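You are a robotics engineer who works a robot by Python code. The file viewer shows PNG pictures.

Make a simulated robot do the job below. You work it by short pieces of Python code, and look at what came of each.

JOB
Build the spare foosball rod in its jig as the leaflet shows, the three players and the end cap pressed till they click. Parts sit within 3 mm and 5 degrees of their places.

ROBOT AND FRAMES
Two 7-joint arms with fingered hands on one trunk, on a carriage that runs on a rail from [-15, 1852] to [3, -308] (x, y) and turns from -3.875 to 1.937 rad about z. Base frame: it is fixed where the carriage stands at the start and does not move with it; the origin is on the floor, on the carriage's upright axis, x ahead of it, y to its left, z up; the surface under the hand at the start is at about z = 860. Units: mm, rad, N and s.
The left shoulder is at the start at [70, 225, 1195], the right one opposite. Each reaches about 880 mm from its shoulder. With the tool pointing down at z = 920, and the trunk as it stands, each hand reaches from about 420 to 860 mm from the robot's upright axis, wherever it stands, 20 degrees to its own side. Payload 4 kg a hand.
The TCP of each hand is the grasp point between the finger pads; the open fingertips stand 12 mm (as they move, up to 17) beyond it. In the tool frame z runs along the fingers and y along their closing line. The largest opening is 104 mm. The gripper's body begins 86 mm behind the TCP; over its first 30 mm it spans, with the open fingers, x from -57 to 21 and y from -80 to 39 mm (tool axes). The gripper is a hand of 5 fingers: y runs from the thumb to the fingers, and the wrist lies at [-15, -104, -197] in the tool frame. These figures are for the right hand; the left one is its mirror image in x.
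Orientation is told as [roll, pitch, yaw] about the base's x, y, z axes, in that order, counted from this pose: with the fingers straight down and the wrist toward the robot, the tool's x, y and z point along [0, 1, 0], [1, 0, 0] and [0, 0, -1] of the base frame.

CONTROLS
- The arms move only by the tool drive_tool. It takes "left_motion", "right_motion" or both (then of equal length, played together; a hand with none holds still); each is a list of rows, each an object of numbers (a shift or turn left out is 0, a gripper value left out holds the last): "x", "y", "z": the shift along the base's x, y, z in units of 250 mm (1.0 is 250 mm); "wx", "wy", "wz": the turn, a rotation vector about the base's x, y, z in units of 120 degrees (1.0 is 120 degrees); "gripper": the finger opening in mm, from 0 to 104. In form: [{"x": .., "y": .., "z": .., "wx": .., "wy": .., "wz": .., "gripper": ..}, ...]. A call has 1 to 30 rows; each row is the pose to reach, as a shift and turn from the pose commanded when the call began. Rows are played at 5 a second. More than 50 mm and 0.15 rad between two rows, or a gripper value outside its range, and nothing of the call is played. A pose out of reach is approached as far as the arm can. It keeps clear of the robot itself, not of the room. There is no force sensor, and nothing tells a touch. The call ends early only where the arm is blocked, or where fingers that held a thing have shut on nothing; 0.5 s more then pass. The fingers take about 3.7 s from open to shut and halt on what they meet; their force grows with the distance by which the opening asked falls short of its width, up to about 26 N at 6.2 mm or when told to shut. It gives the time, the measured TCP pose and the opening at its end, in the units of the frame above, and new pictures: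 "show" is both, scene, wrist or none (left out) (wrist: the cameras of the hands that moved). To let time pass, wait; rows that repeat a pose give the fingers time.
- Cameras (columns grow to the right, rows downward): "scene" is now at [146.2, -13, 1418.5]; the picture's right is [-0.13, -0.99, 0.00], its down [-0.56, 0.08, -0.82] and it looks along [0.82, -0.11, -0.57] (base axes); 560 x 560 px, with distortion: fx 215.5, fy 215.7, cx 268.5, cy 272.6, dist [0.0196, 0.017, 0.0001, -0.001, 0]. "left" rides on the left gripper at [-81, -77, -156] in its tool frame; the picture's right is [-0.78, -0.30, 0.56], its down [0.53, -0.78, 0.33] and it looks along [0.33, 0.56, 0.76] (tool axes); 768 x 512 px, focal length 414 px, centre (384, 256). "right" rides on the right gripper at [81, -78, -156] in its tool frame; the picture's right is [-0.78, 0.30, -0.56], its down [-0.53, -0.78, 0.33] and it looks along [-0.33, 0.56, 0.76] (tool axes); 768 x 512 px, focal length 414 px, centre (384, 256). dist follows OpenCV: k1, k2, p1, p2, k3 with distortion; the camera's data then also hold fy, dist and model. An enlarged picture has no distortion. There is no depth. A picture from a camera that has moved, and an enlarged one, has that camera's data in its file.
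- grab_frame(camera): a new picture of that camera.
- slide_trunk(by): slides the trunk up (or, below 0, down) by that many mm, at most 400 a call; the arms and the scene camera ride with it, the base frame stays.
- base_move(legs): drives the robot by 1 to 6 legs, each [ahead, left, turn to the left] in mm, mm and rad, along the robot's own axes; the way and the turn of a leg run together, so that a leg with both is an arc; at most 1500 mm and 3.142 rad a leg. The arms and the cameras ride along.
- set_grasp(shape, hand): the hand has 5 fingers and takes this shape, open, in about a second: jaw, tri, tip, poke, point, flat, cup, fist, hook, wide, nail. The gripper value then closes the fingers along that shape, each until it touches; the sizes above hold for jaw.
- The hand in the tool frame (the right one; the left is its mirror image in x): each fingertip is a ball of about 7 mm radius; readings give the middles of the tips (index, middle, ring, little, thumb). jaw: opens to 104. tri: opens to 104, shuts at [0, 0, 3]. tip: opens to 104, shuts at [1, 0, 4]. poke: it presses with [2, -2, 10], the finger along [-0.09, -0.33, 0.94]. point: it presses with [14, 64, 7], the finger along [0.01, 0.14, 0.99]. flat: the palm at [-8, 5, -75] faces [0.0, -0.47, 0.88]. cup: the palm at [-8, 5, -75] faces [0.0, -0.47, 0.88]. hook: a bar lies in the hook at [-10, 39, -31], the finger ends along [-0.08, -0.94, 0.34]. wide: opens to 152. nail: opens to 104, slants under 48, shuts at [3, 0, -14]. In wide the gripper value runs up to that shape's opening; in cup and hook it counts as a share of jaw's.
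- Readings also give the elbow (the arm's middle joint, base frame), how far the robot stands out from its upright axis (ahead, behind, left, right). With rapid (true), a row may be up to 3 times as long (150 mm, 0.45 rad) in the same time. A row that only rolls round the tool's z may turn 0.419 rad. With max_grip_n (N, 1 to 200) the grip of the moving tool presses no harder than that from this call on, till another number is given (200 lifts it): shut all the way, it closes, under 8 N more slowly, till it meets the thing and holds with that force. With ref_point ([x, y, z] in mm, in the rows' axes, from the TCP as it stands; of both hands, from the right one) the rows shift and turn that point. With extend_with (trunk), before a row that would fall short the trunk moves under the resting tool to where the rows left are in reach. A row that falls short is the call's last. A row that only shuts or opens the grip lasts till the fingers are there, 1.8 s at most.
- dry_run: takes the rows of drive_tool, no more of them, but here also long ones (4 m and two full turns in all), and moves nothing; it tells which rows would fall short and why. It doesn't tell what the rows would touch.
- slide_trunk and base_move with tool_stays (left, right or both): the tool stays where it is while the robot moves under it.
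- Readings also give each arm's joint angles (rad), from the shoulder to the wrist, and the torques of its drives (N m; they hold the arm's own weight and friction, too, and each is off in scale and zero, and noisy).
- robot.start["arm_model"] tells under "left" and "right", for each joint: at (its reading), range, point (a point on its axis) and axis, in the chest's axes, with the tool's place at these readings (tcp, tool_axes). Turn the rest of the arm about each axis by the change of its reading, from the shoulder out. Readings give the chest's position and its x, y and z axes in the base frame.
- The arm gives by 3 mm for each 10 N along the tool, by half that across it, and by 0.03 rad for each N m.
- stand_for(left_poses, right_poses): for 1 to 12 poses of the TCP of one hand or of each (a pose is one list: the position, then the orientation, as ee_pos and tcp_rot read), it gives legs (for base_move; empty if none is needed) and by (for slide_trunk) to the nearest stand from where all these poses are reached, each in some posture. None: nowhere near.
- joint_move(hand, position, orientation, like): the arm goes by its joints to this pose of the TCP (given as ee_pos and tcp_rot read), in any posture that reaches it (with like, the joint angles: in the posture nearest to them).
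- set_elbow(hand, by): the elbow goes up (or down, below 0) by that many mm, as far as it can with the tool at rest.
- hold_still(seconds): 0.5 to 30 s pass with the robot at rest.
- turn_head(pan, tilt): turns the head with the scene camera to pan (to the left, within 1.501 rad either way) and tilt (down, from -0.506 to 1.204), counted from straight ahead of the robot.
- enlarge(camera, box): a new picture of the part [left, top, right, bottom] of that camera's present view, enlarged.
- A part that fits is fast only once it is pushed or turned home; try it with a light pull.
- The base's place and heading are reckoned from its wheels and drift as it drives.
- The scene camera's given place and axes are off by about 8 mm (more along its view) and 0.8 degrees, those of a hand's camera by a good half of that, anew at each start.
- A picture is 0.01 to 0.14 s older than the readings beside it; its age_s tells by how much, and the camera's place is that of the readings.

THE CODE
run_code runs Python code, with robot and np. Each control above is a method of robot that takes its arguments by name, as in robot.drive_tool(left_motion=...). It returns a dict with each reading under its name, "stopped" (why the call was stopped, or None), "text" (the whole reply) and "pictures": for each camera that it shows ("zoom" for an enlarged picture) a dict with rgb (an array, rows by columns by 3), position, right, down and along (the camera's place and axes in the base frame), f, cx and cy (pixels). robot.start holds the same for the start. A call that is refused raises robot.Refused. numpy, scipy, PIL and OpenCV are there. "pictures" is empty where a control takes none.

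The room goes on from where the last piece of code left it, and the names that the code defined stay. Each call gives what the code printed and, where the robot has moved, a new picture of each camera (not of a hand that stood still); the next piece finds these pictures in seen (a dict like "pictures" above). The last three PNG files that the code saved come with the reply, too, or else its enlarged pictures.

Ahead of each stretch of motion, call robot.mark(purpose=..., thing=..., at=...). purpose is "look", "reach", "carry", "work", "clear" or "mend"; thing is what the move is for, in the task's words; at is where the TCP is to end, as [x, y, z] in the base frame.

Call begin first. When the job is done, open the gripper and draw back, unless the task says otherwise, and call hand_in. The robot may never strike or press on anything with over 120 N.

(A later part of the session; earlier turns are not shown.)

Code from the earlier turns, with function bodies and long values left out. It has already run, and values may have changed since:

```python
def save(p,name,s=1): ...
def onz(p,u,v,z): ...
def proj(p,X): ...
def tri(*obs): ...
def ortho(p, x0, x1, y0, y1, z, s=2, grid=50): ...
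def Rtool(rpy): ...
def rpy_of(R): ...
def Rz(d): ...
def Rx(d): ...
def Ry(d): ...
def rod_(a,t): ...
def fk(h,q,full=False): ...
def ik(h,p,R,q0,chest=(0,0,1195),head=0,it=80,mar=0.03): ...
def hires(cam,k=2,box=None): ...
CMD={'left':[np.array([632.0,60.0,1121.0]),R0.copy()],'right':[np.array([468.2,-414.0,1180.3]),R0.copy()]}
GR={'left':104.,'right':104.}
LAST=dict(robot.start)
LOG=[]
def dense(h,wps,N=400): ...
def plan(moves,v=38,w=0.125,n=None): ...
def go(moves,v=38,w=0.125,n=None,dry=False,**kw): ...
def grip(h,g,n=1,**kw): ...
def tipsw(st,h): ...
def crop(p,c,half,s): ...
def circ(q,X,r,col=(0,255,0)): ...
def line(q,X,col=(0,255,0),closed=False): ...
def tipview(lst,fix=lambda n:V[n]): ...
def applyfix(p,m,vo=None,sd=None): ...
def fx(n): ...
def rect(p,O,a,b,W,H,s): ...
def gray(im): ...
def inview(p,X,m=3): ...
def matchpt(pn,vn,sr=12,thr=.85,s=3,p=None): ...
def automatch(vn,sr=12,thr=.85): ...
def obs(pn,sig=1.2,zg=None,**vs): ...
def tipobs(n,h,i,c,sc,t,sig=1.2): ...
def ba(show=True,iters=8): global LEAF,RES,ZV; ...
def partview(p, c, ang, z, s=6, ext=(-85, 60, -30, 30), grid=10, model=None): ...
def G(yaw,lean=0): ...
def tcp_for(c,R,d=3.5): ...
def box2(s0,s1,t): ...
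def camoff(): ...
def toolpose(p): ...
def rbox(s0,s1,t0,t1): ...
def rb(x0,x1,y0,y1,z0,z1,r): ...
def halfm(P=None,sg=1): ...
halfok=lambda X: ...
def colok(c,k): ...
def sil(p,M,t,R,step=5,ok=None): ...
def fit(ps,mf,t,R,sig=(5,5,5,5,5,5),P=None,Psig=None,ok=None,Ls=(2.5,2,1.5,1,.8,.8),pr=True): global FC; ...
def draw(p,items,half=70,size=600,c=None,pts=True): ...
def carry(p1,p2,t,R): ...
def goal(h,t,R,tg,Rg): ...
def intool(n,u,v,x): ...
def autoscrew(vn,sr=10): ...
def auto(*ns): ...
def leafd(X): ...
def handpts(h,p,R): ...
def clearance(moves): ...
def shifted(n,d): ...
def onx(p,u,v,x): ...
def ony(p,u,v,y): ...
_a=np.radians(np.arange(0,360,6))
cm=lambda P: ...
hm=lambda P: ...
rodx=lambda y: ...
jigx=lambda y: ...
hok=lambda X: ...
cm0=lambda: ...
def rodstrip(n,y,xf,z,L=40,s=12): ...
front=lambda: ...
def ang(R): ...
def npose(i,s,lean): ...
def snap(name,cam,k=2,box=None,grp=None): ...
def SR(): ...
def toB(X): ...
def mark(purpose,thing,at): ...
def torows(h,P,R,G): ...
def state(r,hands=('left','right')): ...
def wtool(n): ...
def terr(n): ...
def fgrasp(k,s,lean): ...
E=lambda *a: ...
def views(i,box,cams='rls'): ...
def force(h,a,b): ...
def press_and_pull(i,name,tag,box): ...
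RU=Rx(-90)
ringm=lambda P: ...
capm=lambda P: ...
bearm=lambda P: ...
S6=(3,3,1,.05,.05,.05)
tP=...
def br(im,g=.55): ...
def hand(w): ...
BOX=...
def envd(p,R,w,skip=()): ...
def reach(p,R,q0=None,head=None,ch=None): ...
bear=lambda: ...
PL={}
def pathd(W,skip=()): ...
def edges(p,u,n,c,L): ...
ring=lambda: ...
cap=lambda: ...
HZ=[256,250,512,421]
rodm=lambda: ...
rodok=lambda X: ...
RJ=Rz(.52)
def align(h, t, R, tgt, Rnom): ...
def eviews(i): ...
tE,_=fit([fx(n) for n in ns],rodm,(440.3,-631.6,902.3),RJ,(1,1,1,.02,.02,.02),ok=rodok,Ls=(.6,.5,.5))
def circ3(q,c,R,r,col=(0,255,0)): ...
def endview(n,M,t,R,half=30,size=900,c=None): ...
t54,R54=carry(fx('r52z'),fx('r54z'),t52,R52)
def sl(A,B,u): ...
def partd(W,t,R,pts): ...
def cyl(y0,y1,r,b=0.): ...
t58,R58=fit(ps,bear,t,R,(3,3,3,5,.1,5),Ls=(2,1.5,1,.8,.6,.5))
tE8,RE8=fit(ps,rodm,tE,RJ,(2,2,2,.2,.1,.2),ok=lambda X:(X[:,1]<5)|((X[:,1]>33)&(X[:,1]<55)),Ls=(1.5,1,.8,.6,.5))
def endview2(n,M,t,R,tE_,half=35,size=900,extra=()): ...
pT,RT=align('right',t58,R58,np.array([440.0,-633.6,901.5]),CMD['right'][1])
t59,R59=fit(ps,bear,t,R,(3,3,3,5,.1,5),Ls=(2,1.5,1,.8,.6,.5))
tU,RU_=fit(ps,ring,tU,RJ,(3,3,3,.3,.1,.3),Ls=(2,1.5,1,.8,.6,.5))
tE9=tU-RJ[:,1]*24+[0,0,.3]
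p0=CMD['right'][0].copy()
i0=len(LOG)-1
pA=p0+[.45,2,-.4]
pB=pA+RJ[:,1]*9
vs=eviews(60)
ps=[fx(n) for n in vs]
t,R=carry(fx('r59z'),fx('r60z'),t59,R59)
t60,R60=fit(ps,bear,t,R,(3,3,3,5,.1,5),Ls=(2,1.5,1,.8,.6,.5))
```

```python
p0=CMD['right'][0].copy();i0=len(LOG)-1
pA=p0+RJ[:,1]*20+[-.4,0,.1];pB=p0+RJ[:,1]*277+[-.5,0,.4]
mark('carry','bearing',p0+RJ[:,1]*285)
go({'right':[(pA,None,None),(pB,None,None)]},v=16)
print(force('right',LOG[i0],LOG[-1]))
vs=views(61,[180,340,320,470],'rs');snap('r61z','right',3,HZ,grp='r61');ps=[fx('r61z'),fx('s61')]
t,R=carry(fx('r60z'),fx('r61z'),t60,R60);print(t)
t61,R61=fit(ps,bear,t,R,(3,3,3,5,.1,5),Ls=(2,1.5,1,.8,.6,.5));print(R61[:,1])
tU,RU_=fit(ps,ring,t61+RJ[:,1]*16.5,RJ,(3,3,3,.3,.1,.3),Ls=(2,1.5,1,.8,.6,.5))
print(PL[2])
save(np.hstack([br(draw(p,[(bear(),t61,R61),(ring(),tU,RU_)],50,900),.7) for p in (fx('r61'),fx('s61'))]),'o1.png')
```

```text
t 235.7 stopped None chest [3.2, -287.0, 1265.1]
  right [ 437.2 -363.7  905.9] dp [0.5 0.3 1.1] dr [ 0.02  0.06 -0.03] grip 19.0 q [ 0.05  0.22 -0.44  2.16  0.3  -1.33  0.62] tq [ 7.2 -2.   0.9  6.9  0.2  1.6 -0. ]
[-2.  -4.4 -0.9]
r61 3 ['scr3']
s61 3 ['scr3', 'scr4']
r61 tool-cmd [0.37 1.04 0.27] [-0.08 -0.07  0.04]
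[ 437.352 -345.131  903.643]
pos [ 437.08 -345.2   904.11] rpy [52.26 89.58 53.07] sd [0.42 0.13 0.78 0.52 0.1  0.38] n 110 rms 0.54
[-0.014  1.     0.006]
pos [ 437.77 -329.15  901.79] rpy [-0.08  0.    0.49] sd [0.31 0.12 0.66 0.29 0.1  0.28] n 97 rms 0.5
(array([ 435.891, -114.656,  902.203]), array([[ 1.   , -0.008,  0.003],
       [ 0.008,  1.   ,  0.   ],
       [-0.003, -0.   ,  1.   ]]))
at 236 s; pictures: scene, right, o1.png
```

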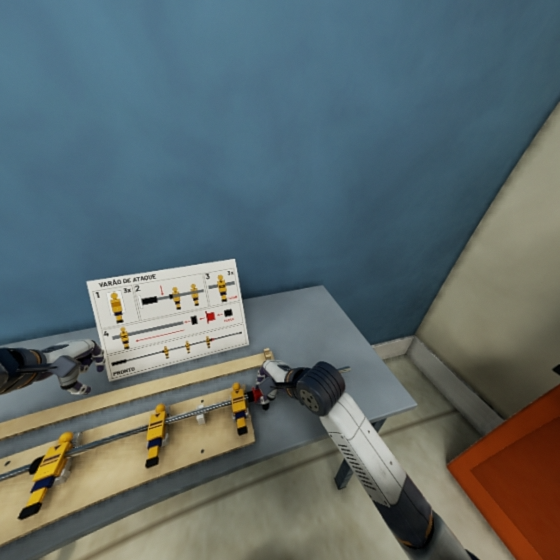

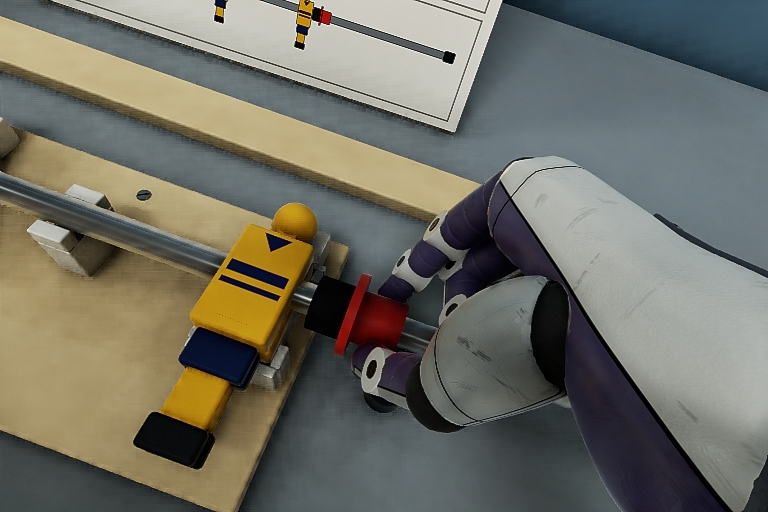

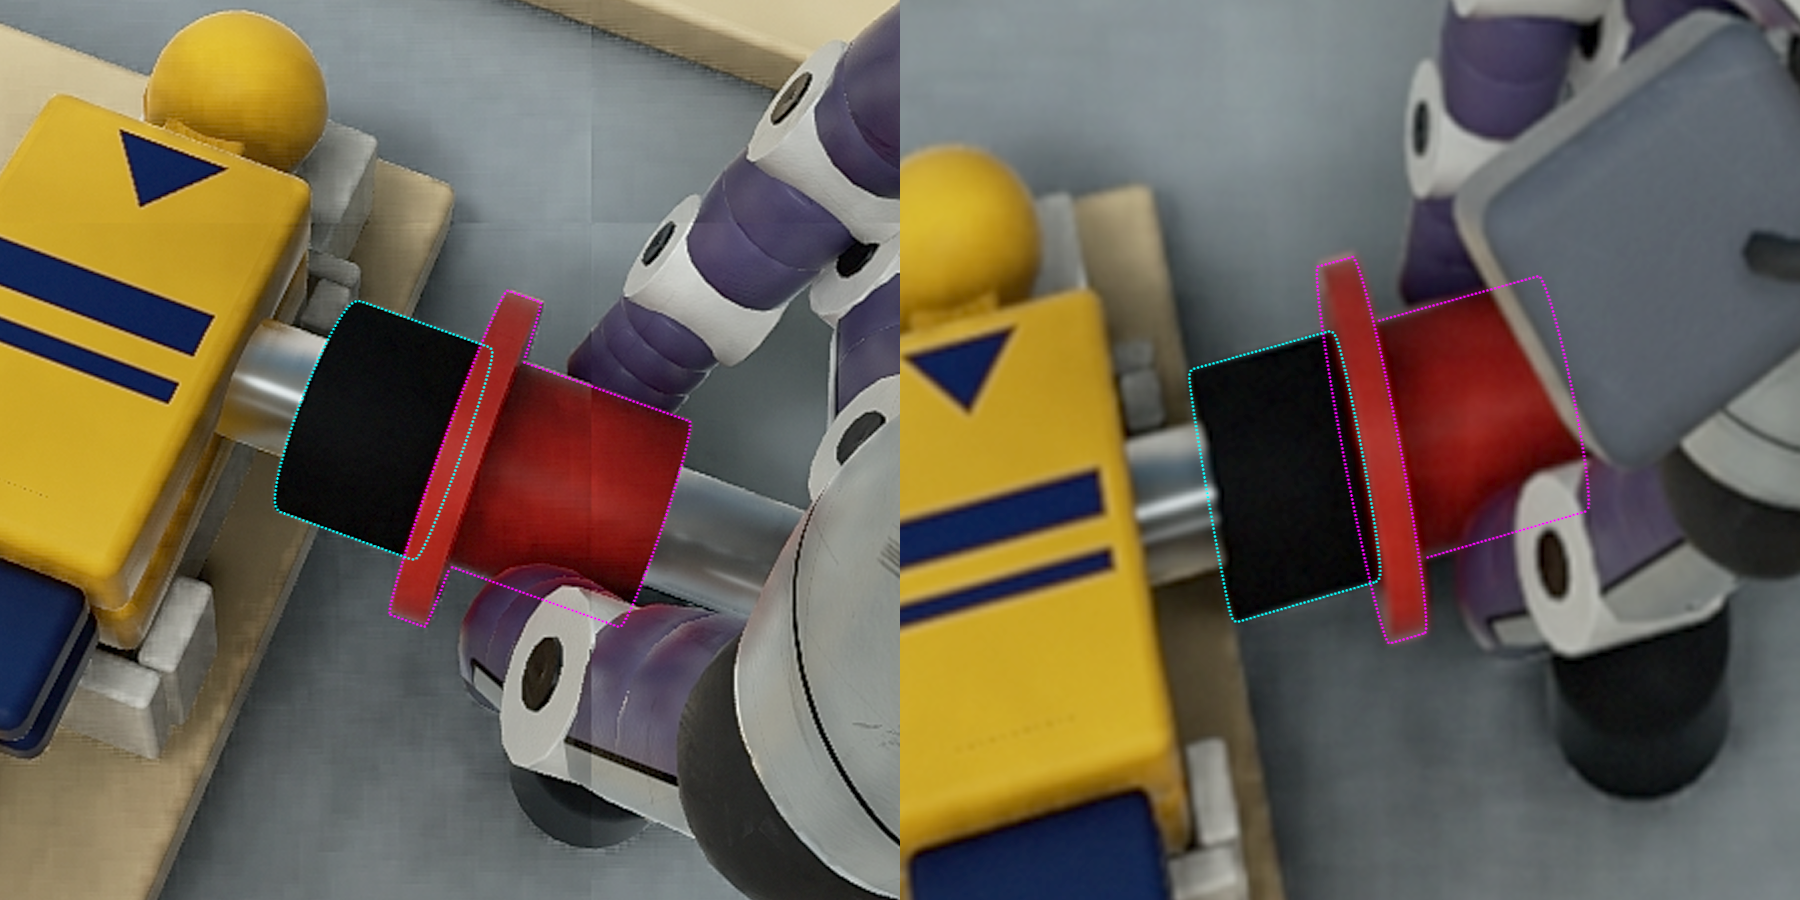

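```python
p0=CMD['right'][0].copy();i0=len(LOG)-1
pB=p0+RJ[:,1]*9.4
mark('carry','bearing',pB)
go({'right':[(pB,None,None)]},v=3)
print(force('right',LOG[i0],LOG[-1]))
vs=views(62,[180,340,320,470],'rs');snap('r62z','right',3,HZ,grp='r62');ps=[fx('r62z'),fx('s62')]
t,R=carry(fx('r61z'),fx('r62z'),t61,R61);print(t)
t62,R62=fit(ps,bear,t,R,(3,3,3,5,.1,5),Ls=(2,1.5,1,.8,.6,.5));print(R62[:,1])
save(np.hstack([br(draw(p,[(bear(),t62,R62)],50,900),.7) for p in (fx('r62'),fx('s62'))]),'o1.png')
z=hires('scene',6,[82,252,256,386]);save(z['rgb'],'o2.png')
```

```text
t 237.4 stopped None chest [3.2, -286.8, 1264.4]
  right [ 436.3 -354.6  904.9] dp [-0.4 -0.   0.1] dr [ 0.02  0.06 -0.03] grip 17.8 q [ 0.07  0.23 -0.48  2.15  0.29 -1.32  0.66] tq [ 7.  -1.1  1.1  6.2  0.2  1.2 -0.1]
[0.8 0.9 1.2]
r62 4 ['scr3']
s62 3 ['scr3', 'scr4']
r62 tool-cmd [-0.07  0.46 -0.39] [-0.08 -0.08  0.07]
[ 436.538 -336.38   903.481]
pos [ 437.28 -337.26  902.16] rpy [-81.65  88.2  -81.96] sd [0.39 0.08 0.78 0.35 0.1  0.38] n 123 rms 0.56
[ 0.006  0.999 -0.031]
at 237 s; pictures: scene, right, o1.png, o2.png
```

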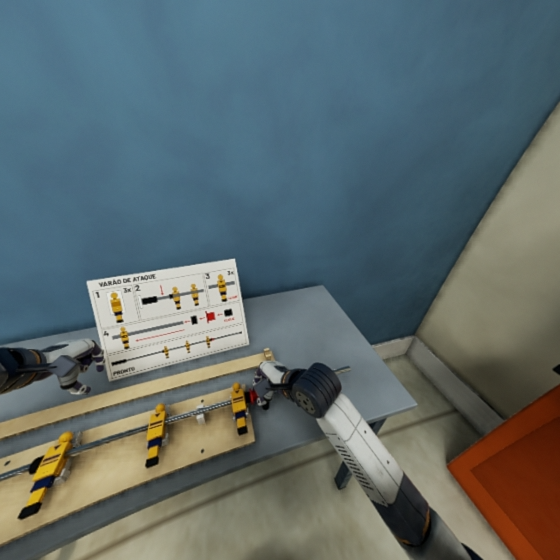

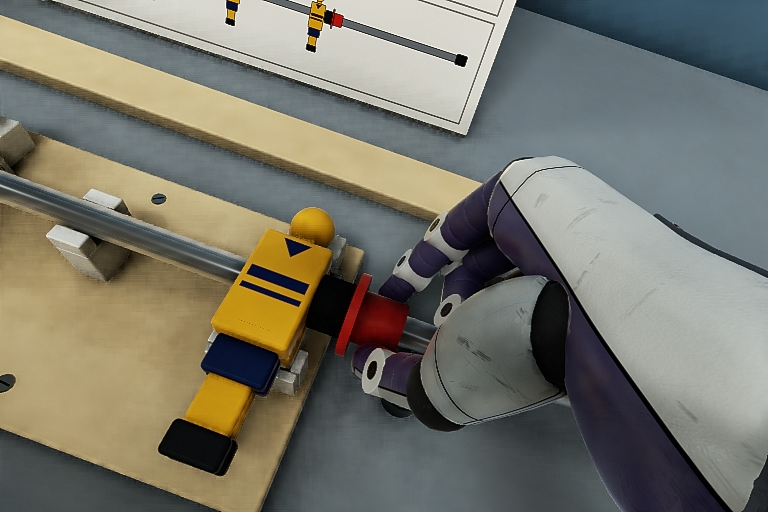

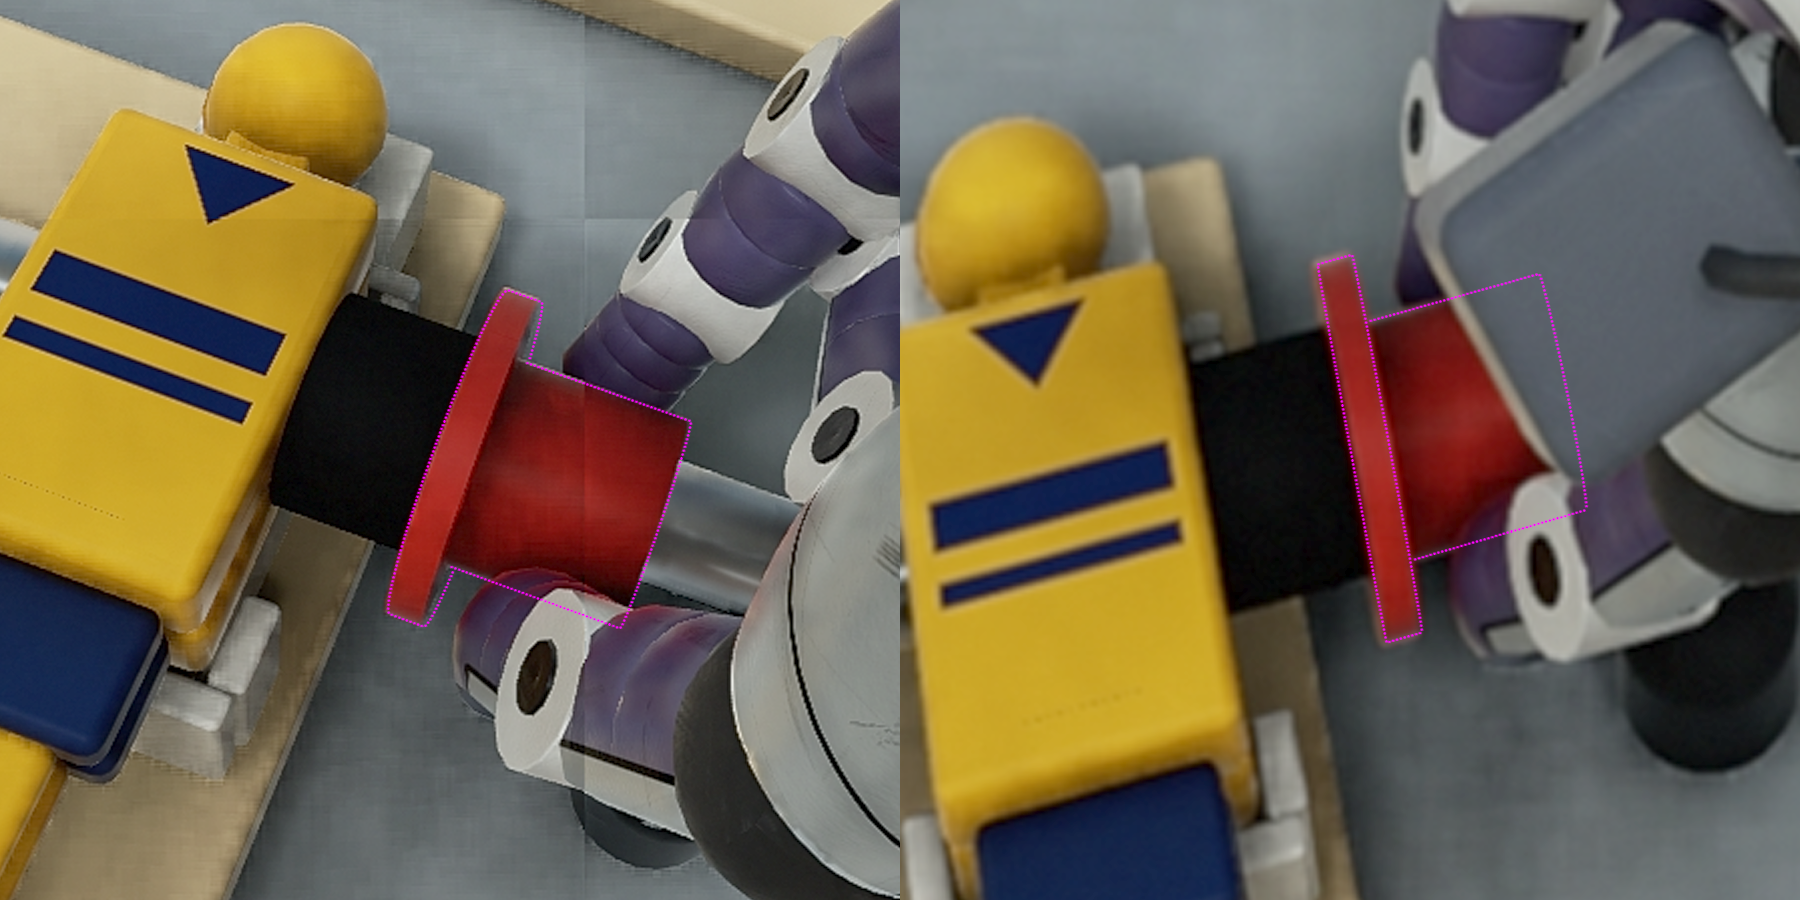

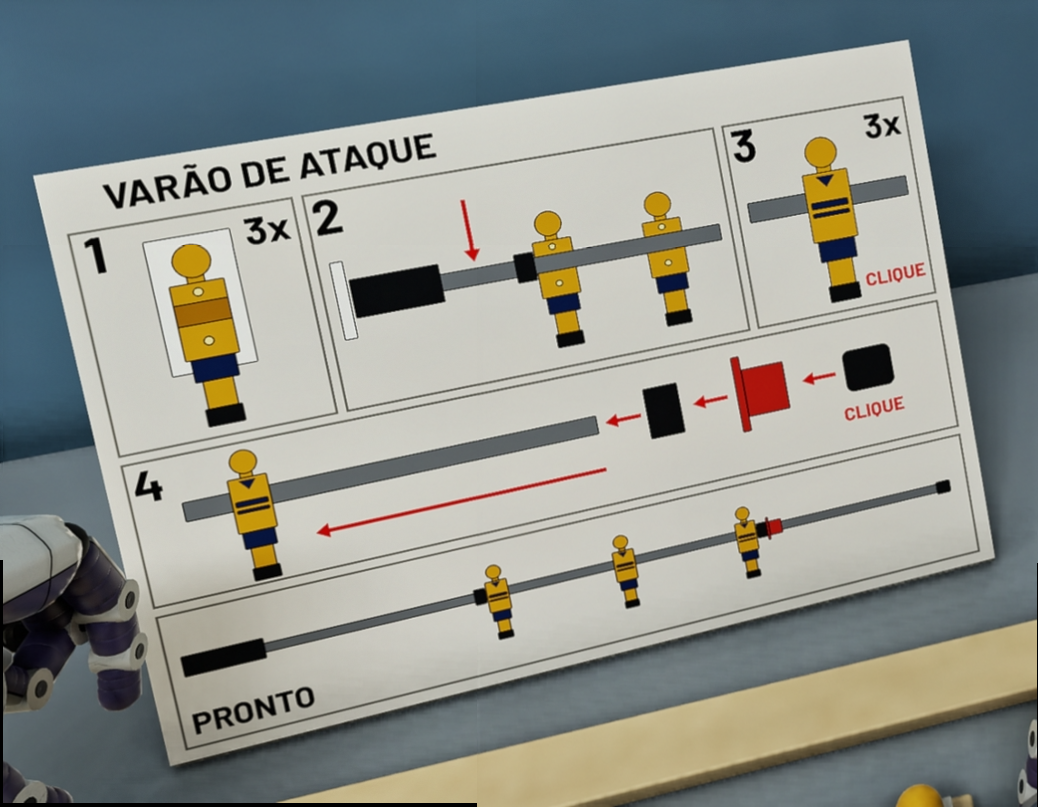

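```python
BOX.pop('bear');BOX['bump']=(425,450,-337,-320,890,915)
_envd0=envd
def envd(p,R,w,skip=()):
    d,k=_envd0(p,R,w,skip)
    if 'bear' in skip:return d,k
    S=hand(w);X=p+S[:,:3]@R.T;rr=np.hypot(X[:,0]-437.4,X[:,2]-902.3)
    for a_,b_,r_ in((-341.2,-337.2,18.8),(-361.2,-341,11.9)):
        e=(np.hypot(np.maximum(rr-r_,0),np.maximum(np.maximum(a_-X[:,1],X[:,1]-b_),0))-S[:,3]).min().round(1)
        if e<d:d,k=e,'bear'
    return d,k
tP2,_=fit([fx('r53'),fx('r54'),fx('s54'),fx('s60')],cap,tP,RU,S6);print(tP)
for yaw in (90,100,110,120,130):
    row=[]
    for ln in (25,30,35,40,45,50):
        R=G(yaw,ln);p=np.array([tP2[0],tP2[1],872.])-R@[.3,0,3.6]
        a1=envd(p,R,32,('cap','table'));a2=envd(p,R,21,('cap','table'))
        row.append('%4.1f %s/%4.1f %s %s'%(a1[0],a1[1][:3],a2[0],a2[1][:3],reach(p,R)[1]))
    print(yaw,' | '.join(row))
```

```text
pos [ 423.06 -373.7   859.34] rpy [-90.  -0.   0.] sd [0.1  0.16 0.13 0.05 0.05 0.05] n 197 rms 0.61
[ 422.891 -374.108  859.14 ]
90 -9.5 bea/-9.5 bea 0.43 | -7.2 bea/-7.2 bea 0.40 | -4.4 bea/-4.4 bea 0.37 | -1.6 bea/-1.6 bea 0.36 |  1.2 bea/ 1.2 bea 0.35 |  2.7 nes/ 3.8 bea 0.35
100 -4.6 bea/-4.6 bea 0.49 | -2.7 bea/-2.7 bea 0.45 | -0.3 bea/-0.3 bea 0.42 |  2.4 bea/ 2.4 bea 0.40 |  5.3 bea/ 5.3 bea 0.39 |  8.1 boa/ 8.2 bea 0.39
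110 -4.7 rod/-3.6 rod 0.55 | -2.2 rod/-1.2 rod 0.52 |  0.2 rod/ 1.2 rod 0.49 |  2.5 rod/ 3.6 rod 0.47 |  4.9 rod/ 5.9 rod 0.46 |  6.7 rod/ 7.6 rod 0.45
120 -11.2 rod/-9.9 rod 0.62 | -8.9 rod/-7.5 rod 0.59 | -6.6 rod/-5.2 rod 0.56 | -4.2 rod/-2.8 rod 0.54 | -1.8 rod/-0.5 rod 0.53 |  0.5 rod/ 1.8 rod 0.53
130 -13.8 rod/-14.0 rod 0.70 | -14.0 rod/-13.0 rod 0.67 | -13.4 rod/-11.9 rod 0.65 | -11.7 rod/-10.1 rod 0.63 | -9.4 rod/-7.8 rod 0.62 | -6.7 rod/-5.3 rod 0.62
at 237 s; pictures: none, as the robot has not moved
```

```python
cP=np.array([423.0,-373.9,871.5])
for yaw in (100,105,110):
    for ln in (48,52,56,60):
        R=G(yaw,ln);p=cP-R@[.3,0,3.6]
        print(yaw,ln,envd(p,R,32,('cap',)),envd(p,R,32,('cap','table')),envd(p,R,32,('cap','table','rod')),envd(p,R,21,('cap','table')),reach(p,R)[1:],(p+R@[86,-86,-167]).round())
print(LAST['text'])
```

```text
100 48 (np.float64(7.0), 'bear') (np.float64(7.0), 'bear') (np.float64(7.0), 'bear') (np.float64(7.0), 'bear') ('0.39', array([ 138.903, -772.383, 1059.327])) [ 257. -491.  922.]
100 52 (np.float64(7.9), 'board') (np.float64(7.9), 'board') (np.float64(7.9), 'board') (np.float64(9.4), 'bear') ('0.39', array([ 132.09 , -774.205, 1058.71 ])) [ 254. -491.  909.]
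100 56 (np.float64(7.6), 'board') (np.float64(7.6), 'board') (np.float64(7.6), 'board') (np.float64(11.2), 'nest') ('0.40', array([ 123.663, -774.507, 1055.869])) [ 251. -491.  896.]
100 60 (np.float64(7.4), 'board') (np.float64(7.4), 'board') (np.float64(7.4), 'board') (np.float64(11.3), 'board') ('0.41', array([ 113.15 , -773.127, 1050.739])) [ 250. -492.  883.]
105 48 (np.float64(8.8), 'rod') (np.float64(8.8), 'rod') (np.float64(8.8), 'rod') (np.float64(9.2), 'bear') ('0.42', array([ 152.722, -780.408, 1076.635])) [ 267. -505.  922.]
105 52 (np.float64(9.3), 'table') (np.float64(9.5), 'board') (np.float64(9.5), 'board') (np.float64(10.8), 'rod') ('0.42', array([ 148.515, -783.26 , 1078.354])) [ 264. -505.  909.]
105 56 (np.float64(8.7), 'table') (np.float64(9.2), 'board') (np.float64(9.2), 'board') (np.float64(12.1), 'rod') ('0.43', array([ 141.687, -784.327, 1076.359])) [ 262. -506.  896.]
105 60 (np.float64(8.1), 'table') (np.float64(9.0), 'board') (np.float64(9.0), 'board') (np.float64(12.9), 'board') ('0.44', array([ 131.923, -783.66 , 1070.941])) [ 261. -506.  883.]
110 48 (np.float64(6.5), 'rod') (np.float64(6.5), 'rod') (np.float64(6.5), 'rod') (np.float64(7.4), 'rod') ('0.45', array([ 168.172, -786.393, 1095.098])) [ 279. -518.  922.]
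110 52 (np.float64(7.8), 'rod') (np.float64(7.8), 'rod') (np.float64(7.8), 'rod') (np.float64(8.7), 'rod') ('0.45', array([ 169.749, -790.327, 1102.619])) [ 277. -519.  909.]
110 56 (np.float64(8.7), 'table') (np.float64(9.1), 'rod') (np.float64(9.1), 'rod') (np.float64(9.9), 'rod') ('0.46', array([ 166.129, -792.035, 1102.831])) [ 274. -519.  896.]
110 60 (np.float64(8.1), 'table') (np.float64(10.3), 'rod') (np.float64(10.3), 'rod') (np.float64(11.2), 'rod') ('0.47', array([ 156.161, -791.922, 1095.895])) [ 273. -520.  883.]
t: 237.4
left_ee_pos: [516.5, 0.1, 1020.0]
left_tcp_rot: [0.002, 0.0, -0.199]
left_grip_width: 32.7
left_shape: tip
left_fingertips: [[0.7, 23.1, 4.3], [9.6, -4.6, -47.6], [25.0, -7.7, -56.3], [37.5, -8.5, -61.7], [0.4, -24.3, 2.7]]
left_joint angles: [1.138, 1.454, -1.274, 2.182, 1.012, -0.993, 0.784]
left_joint torques: [9.59, 6.36, 7.61, 2.14, -0.26, 0.34, 0.02]
left_elbow: [189.7, 257.8, 1244.4]
right_ee_pos: [436.4, -354.2, 904.9]
right_tcp_rot: [0.452, 0.001, 0.007]
right_grip_width: 17.8
right_shape: tip
right_fingertips: [[0.3, 17.8, 3.5], [-7.6, -3.3, -54.8], [-24.6, -6.1, -61.2], [-35.7, -6.6, -67.4], [-0.7, -17.0, 3.1]]
right_joint angles: [0.066, 0.227, -0.482, 2.155, 0.286, -1.325, 0.656]
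right_joint torques: [7.0, -1.11, 1.11, 6.25, 0.19, 1.24, -0.1]
right_elbow: [80.2, -585.2, 934.4]
right joints allow a turn about the tool's z of: [0.873, -4.014]
trunk travel left (down, up): [-760.0, 180.0]
robot x, y, heading: [-0.6, -283.3, -0.107]
stands out: [528.0, 400.0, 2356.0, 361.0]
chest position: [3.2, -286.8, 1264.4]
chest axes: [[0.9941, -0.1083, 0.0], [0.1083, 0.9941, -0.0001], [0.0, 0.0001, 1.0]]
head pan, tilt: [-0.134, 0.602]
at 237 s; pictures: none, as the robot has not moved
```

```python
Rp=G(105,50);pg=cP-Rp@[.3,0,3.6];pc,Rb=CMD['right'][0].copy(),CMD['right'][1].copy()
hd=Rz(15)@np.array([1.,0,0]);pre=pg-34*hd+[0,0,10]
W=[(pc+[0,-8,18],Rb,36),(pc+[-5,-16,40],sl(Rb,Rp,.1),36),(np.array([404,-378,944.]),sl(Rb,Rp,.5),34),(np.array([382,-383,912.]),sl(Rb,Rp,.9),32),(pre,Rp,32)]
g0=GR['right'];GR['right']=36
P_,R_,G_=plan({'right':W},n=24)['right'];q=None
for p,r,g in zip(P_,R_,G_):
    q,m,el=reach(p,r,q);print(p.round(),(p+r@[86,-86,-167]).round(),envd(p,r,g),m,q.round(2),el.round())
go({'right':W},dry=True);GR['right']=g0
```

```text
[ 437. -357.  910.] [ 351. -353. 1097.] (np.float64(4.6), 'bear') 0.35 [ 0.13  0.34 -0.57  2.17  0.32 -1.29  0.79] [  96. -627.  947.]
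[ 437. -361.  920.] [ 351. -358. 1108.] (np.float64(8.3), 'bear') 0.33 [ 0.2   0.43 -0.63  2.19  0.36 -1.29  0.88] [ 113. -655.  961.]
[ 436. -366.  932.] [ 346. -361. 1118.] (np.float64(16.2), 'bear') 0.30 [ 0.27  0.5  -0.69  2.22  0.4  -1.28  0.94] [ 128. -680.  977.]
[ 433. -369.  942.] [ 332. -364. 1122.] (np.float64(24.3), 'bear') 0.27 [ 0.34  0.58 -0.76  2.25  0.42 -1.24  0.93] [ 139. -703.  995.]
[ 431. -371.  945.] [ 319. -366. 1119.] (np.float64(26.5), 'bear') 0.25 [ 0.38  0.63 -0.82  2.26  0.42 -1.18  0.9 ] [ 144. -719. 1009.]
[ 428. -372.  945.] [ 306. -368. 1112.] (np.float64(26.2), 'bear') 0.24 [ 0.41  0.68 -0.87  2.28  0.41 -1.13  0.86] [ 146. -731. 1019.]
[ 425. -374.  945.] [ 293. -372. 1104.] (np.float64(25.9), 'bear') 0.22 [ 0.43  0.72 -0.91  2.29  0.4  -1.08  0.79] [ 147. -740. 1028.]
[ 421. -375.  945.] [ 280. -377. 1096.] (np.float64(25.8), 'bear') 0.21 [ 0.45  0.75 -0.95  2.3   0.39 -1.03  0.72] [ 147. -749. 1036.]
[ 417. -375.  945.] [ 267. -382. 1087.] (np.float64(26.1), 'bear') 0.20 [ 0.46  0.78 -0.98  2.31  0.38 -0.98  0.64] [ 145. -756. 1043.]
[ 413. -376.  944.] [ 255. -389. 1077.] (np.float64(26.8), 'bear') 0.19 [ 0.47  0.8  -1.01  2.32  0.37 -0.93  0.56] [ 144. -762. 1049.]
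[ 409. -377.  944.] [ 245. -396. 1068.] (np.float64(27.3), 'bear') 0.18 [ 0.47  0.83 -1.03  2.33  0.36 -0.89  0.47] [ 141. -767. 1054.]
[ 406. -378.  944.] [ 236. -404. 1058.] (np.float64(28.2), 'bear') 0.17 [ 0.47  0.85 -1.05  2.34  0.35 -0.84  0.39] [ 138. -772. 1059.]
[ 403. -378.  944.] [ 228. -412. 1049.] (np.float64(29.4), 'bear') 0.16 [ 0.47  0.87 -1.06  2.35  0.34 -0.8   0.3 ] [ 135. -776. 1062.]
[ 399. -379.  942.] [ 221. -421. 1038.] (np.float64(30.3), 'bear') 0.16 [ 0.46  0.89 -1.08  2.36  0.33 -0.76  0.21] [ 131. -780. 1066.]
[ 395. -380.  940.] [ 215. -432. 1026.] (np.float64(31.0), 'bear') 0.16 [ 0.46  0.91 -1.1   2.36  0.32 -0.71  0.1 ] [ 128. -784. 1070.]
[ 392. -381.  936.] [ 210. -443. 1013.] (np.float64(31.6), 'bear') 0.16 [ 0.46  0.93 -1.12  2.35  0.33 -0.66 -0.01] [ 125. -788. 1074.]
[ 388. -381.  932.] [ 208. -455. 1001.] (np.float64(32.3), 'bear') 0.17 [ 0.47  0.95 -1.15  2.35  0.34 -0.61 -0.13] [ 122. -792. 1079.]
[ 385. -382.  927.] [ 207. -467.  988.] (np.float64(31.4), 'pl') 0.18 [ 0.47  0.96 -1.18  2.34  0.36 -0.56 -0.25] [ 121. -795. 1083.]
[ 383. -383.  921.] [ 209. -478.  977.] (np.float64(27.5), 'pl') 0.19 [ 0.48  0.97 -1.2   2.32  0.39 -0.52 -0.38] [ 121. -797. 1086.]
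[ 382. -383.  915.] [ 212. -489.  966.] (np.float64(24.9), 'pl') 0.21 [ 0.5   0.98 -1.23  2.31  0.43 -0.49 -0.51] [ 122. -799. 1089.]
[ 382. -383.  907.] [ 218. -498.  955.] (np.float64(23.7), 'pl') 0.23 [ 0.51  0.98 -1.26  2.28  0.48 -0.46 -0.64] [ 124. -799. 1090.]
[ 385. -383.  896.] [ 225. -507.  940.] (np.float64(23.2), 'cap') 0.27 [ 0.52  0.98 -1.28  2.24  0.52 -0.42 -0.77] [ 126. -798. 1090.]
[ 387. -383.  887.] [ 231. -512.  929.] (np.float64(19.4), 'cap') 0.30 [ 0.52  0.97 -1.29  2.21  0.56 -0.4  -0.88] [ 126. -797. 1088.]
[ 388. -383.  884.] [ 233. -514.  926.] (np.float64(18.5), 'cap') 0.31 [ 0.5   0.96 -1.28  2.2   0.6  -0.39 -0.94] [ 125. -795. 1085.]
23 rows; every row is in reach
right fingertips at the last pose, as now bent (base frame): [[387.0, -364.0, 882.0], [354.0, -395.0, 926.0], [360.0, -396.0, 943.0], [362.0, -397.0, 955.0], [395.0, -398.0, 882.0]]
at 237 s; pictures: scene
```

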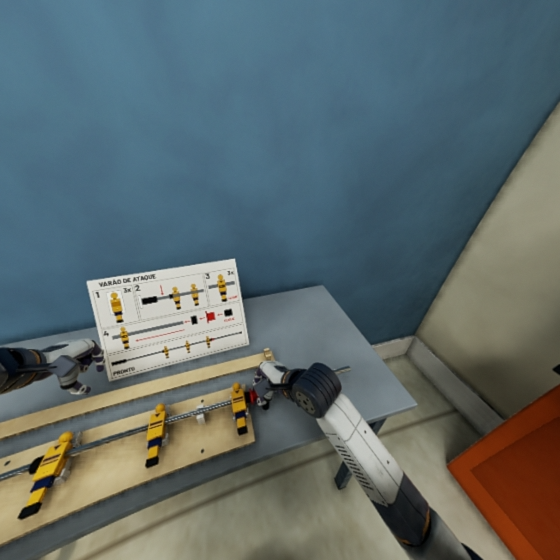

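```python
s=snap('sfull','scene',1,[0,0,560,560]) if False else None
p_=seen['scene']
for u in ((412,358),(500,430)):
    d=np.array(p_['along'])+np.array(p_['right'])*(u[0]-268.5)/215.5+np.array(p_['down'])*(u[1]-272.6)/215.7;X=np.array(p_['position'])-d*p_['position'][2]/d[2];print('wall',X.round());assert X[1]<-1100
mark('clear','bearing',pc)
grip('right',36)
mark('reach','end cap',pg)
go({'right':W})
vs=views(63,[180,340,320,470],'rs');ps=[fx(n) for n in vs]
tP3,_=fit(ps,cap,tP2,RU,S6)
tB63,RB63=fit(ps,bear,t62,RJ,(3,3,3,.5,.1,.5))
save(np.hstack([br(draw(p,[(cap(),tP3,RU),(bear(),tB63,RB63)],65,900,c=tP3+[0,10,20]),.7) for p in ps]),'o1.png')
```

```text
wall [  852. -1634.     0.]
wall [  326. -1770.     0.]
t 239.0 stopped None chest [3.2, -286.9, 1264.4]
  right [ 436.1 -354.6  904.7] dp [-0.6 -0.1 -0.1] dr [ 0.02  0.06 -0.03] grip 38.4 q [ 0.07  0.23 -0.48  2.15  0.29 -1.32  0.65] tq [ 7.8 -1.9  1.1  6.5  0.   1.3 -0.1]
t 244.0 stopped None chest [3.2, -286.9, 1264.4]
  right [ 390.2 -382.3  883.8] dp [ 2.5  1.1 -0.2] dr [ 0.05  0.05 -0.03] grip 32.9 q [ 0.44  0.95 -1.2   2.2   0.66 -0.42 -1.02] tq [8.  6.4 4.1 5.3 0.1 1.4 0. ]
r63 10 []
s63 3 ['scr3', 'scr4']
r63 tool-cmd [ 0.26 -0.52 -0.46] [-0.01  0.05  0.08]
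pos [ 422.45 -374.1   859.34] rpy [-90.  -0.  -0.] sd [0.23 0.19 0.17 0.05 0.05 0.05] n 63 rms 0.73
pos [ 438.8 -337.5  899.4] rpy [-0.72  0.    0.18] sd [1.13 0.18 2.29 0.39 0.1  0.36] n 99 rms 0.62
at 244 s; pictures: scene, right, o1.png
```

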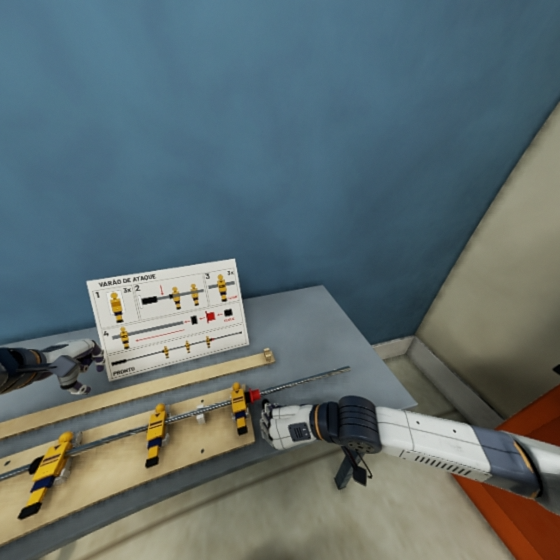

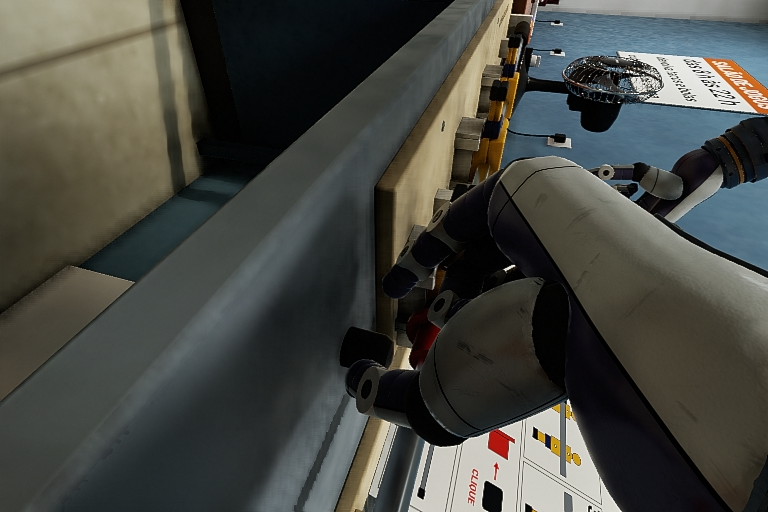

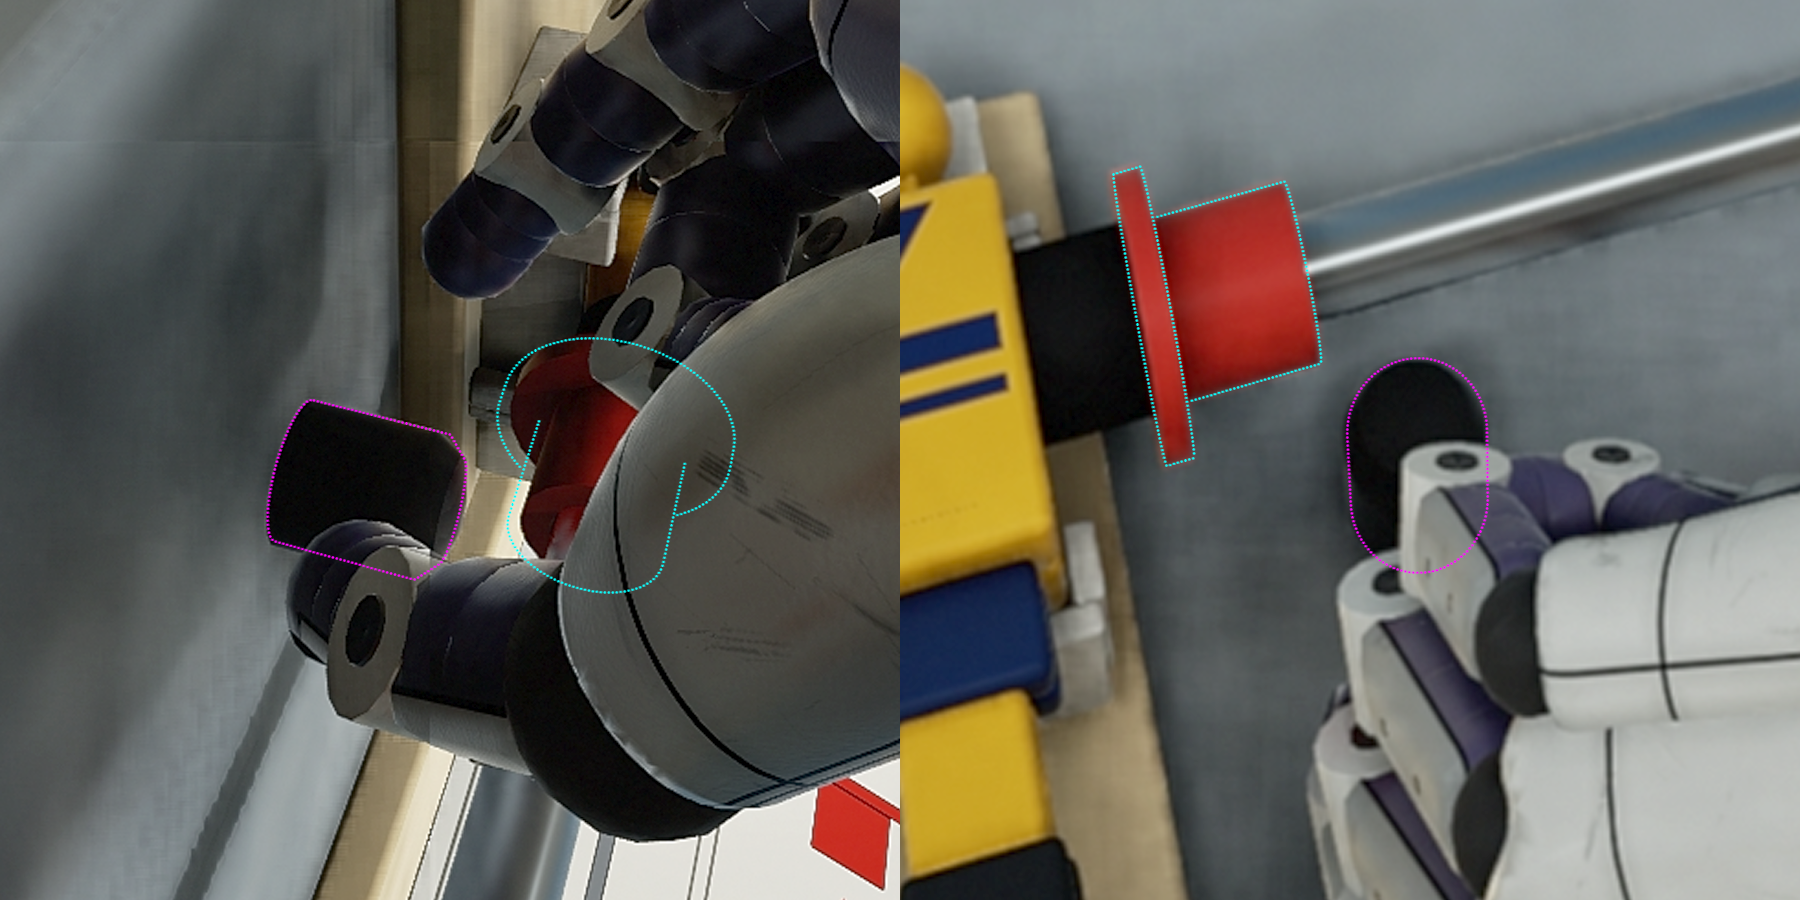

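```python
cP=np.array([422.6,-374.1,871.3]);pg=cP-Rp@[.3,0,3.6]-.7*hd+[0,-.5,0]
mark('reach','end cap',pg)
go({'right':[(pg-12*hd+[0,0,1.5],None,None),(pg,None,None)]},v=12)
vs=views(64,[180,340,320,470],'rs');snap('r64z','right',3,HZ,grp='r64');ps=[fx('r64z'),fx('s64')]
tP4,_=fit(ps[:1],cap,tP3,RU,(1,1,1,.05,.05,.05))
save(np.hstack([br(draw(p,[(cap(),tP4,RU)],40,900,c=tP3+[0,0,14]),.55) for p in ps]),'o1.png')
```

```text
t 245.7 stopped None chest [3.2, -286.8, 1264.4]
  right [ 420.6 -373.5  874.9] dp [1.1 1.9 1.1] dr [ 0.14  0.14 -0.03] grip 32.9 q [ 0.54  0.88 -1.25  2.09  0.75 -0.41 -1.07] tq [ 9.2  6.1  4.2  5.   0.2  1.6 -0.1]
r64 9 []
s64 3 ['scr3', 'scr4']
r64 tool-cmd [0.45 0.01 0.  ] [0.1  0.15 0.05]
pos [ 422.48 -374.54  859.24] rpy [-90.   0.   0.] sd [0.76 0.58 0.23 0.05 0.05 0.05] n 34 rms 0.78
at 246 s; pictures: scene, right, o1.png
```

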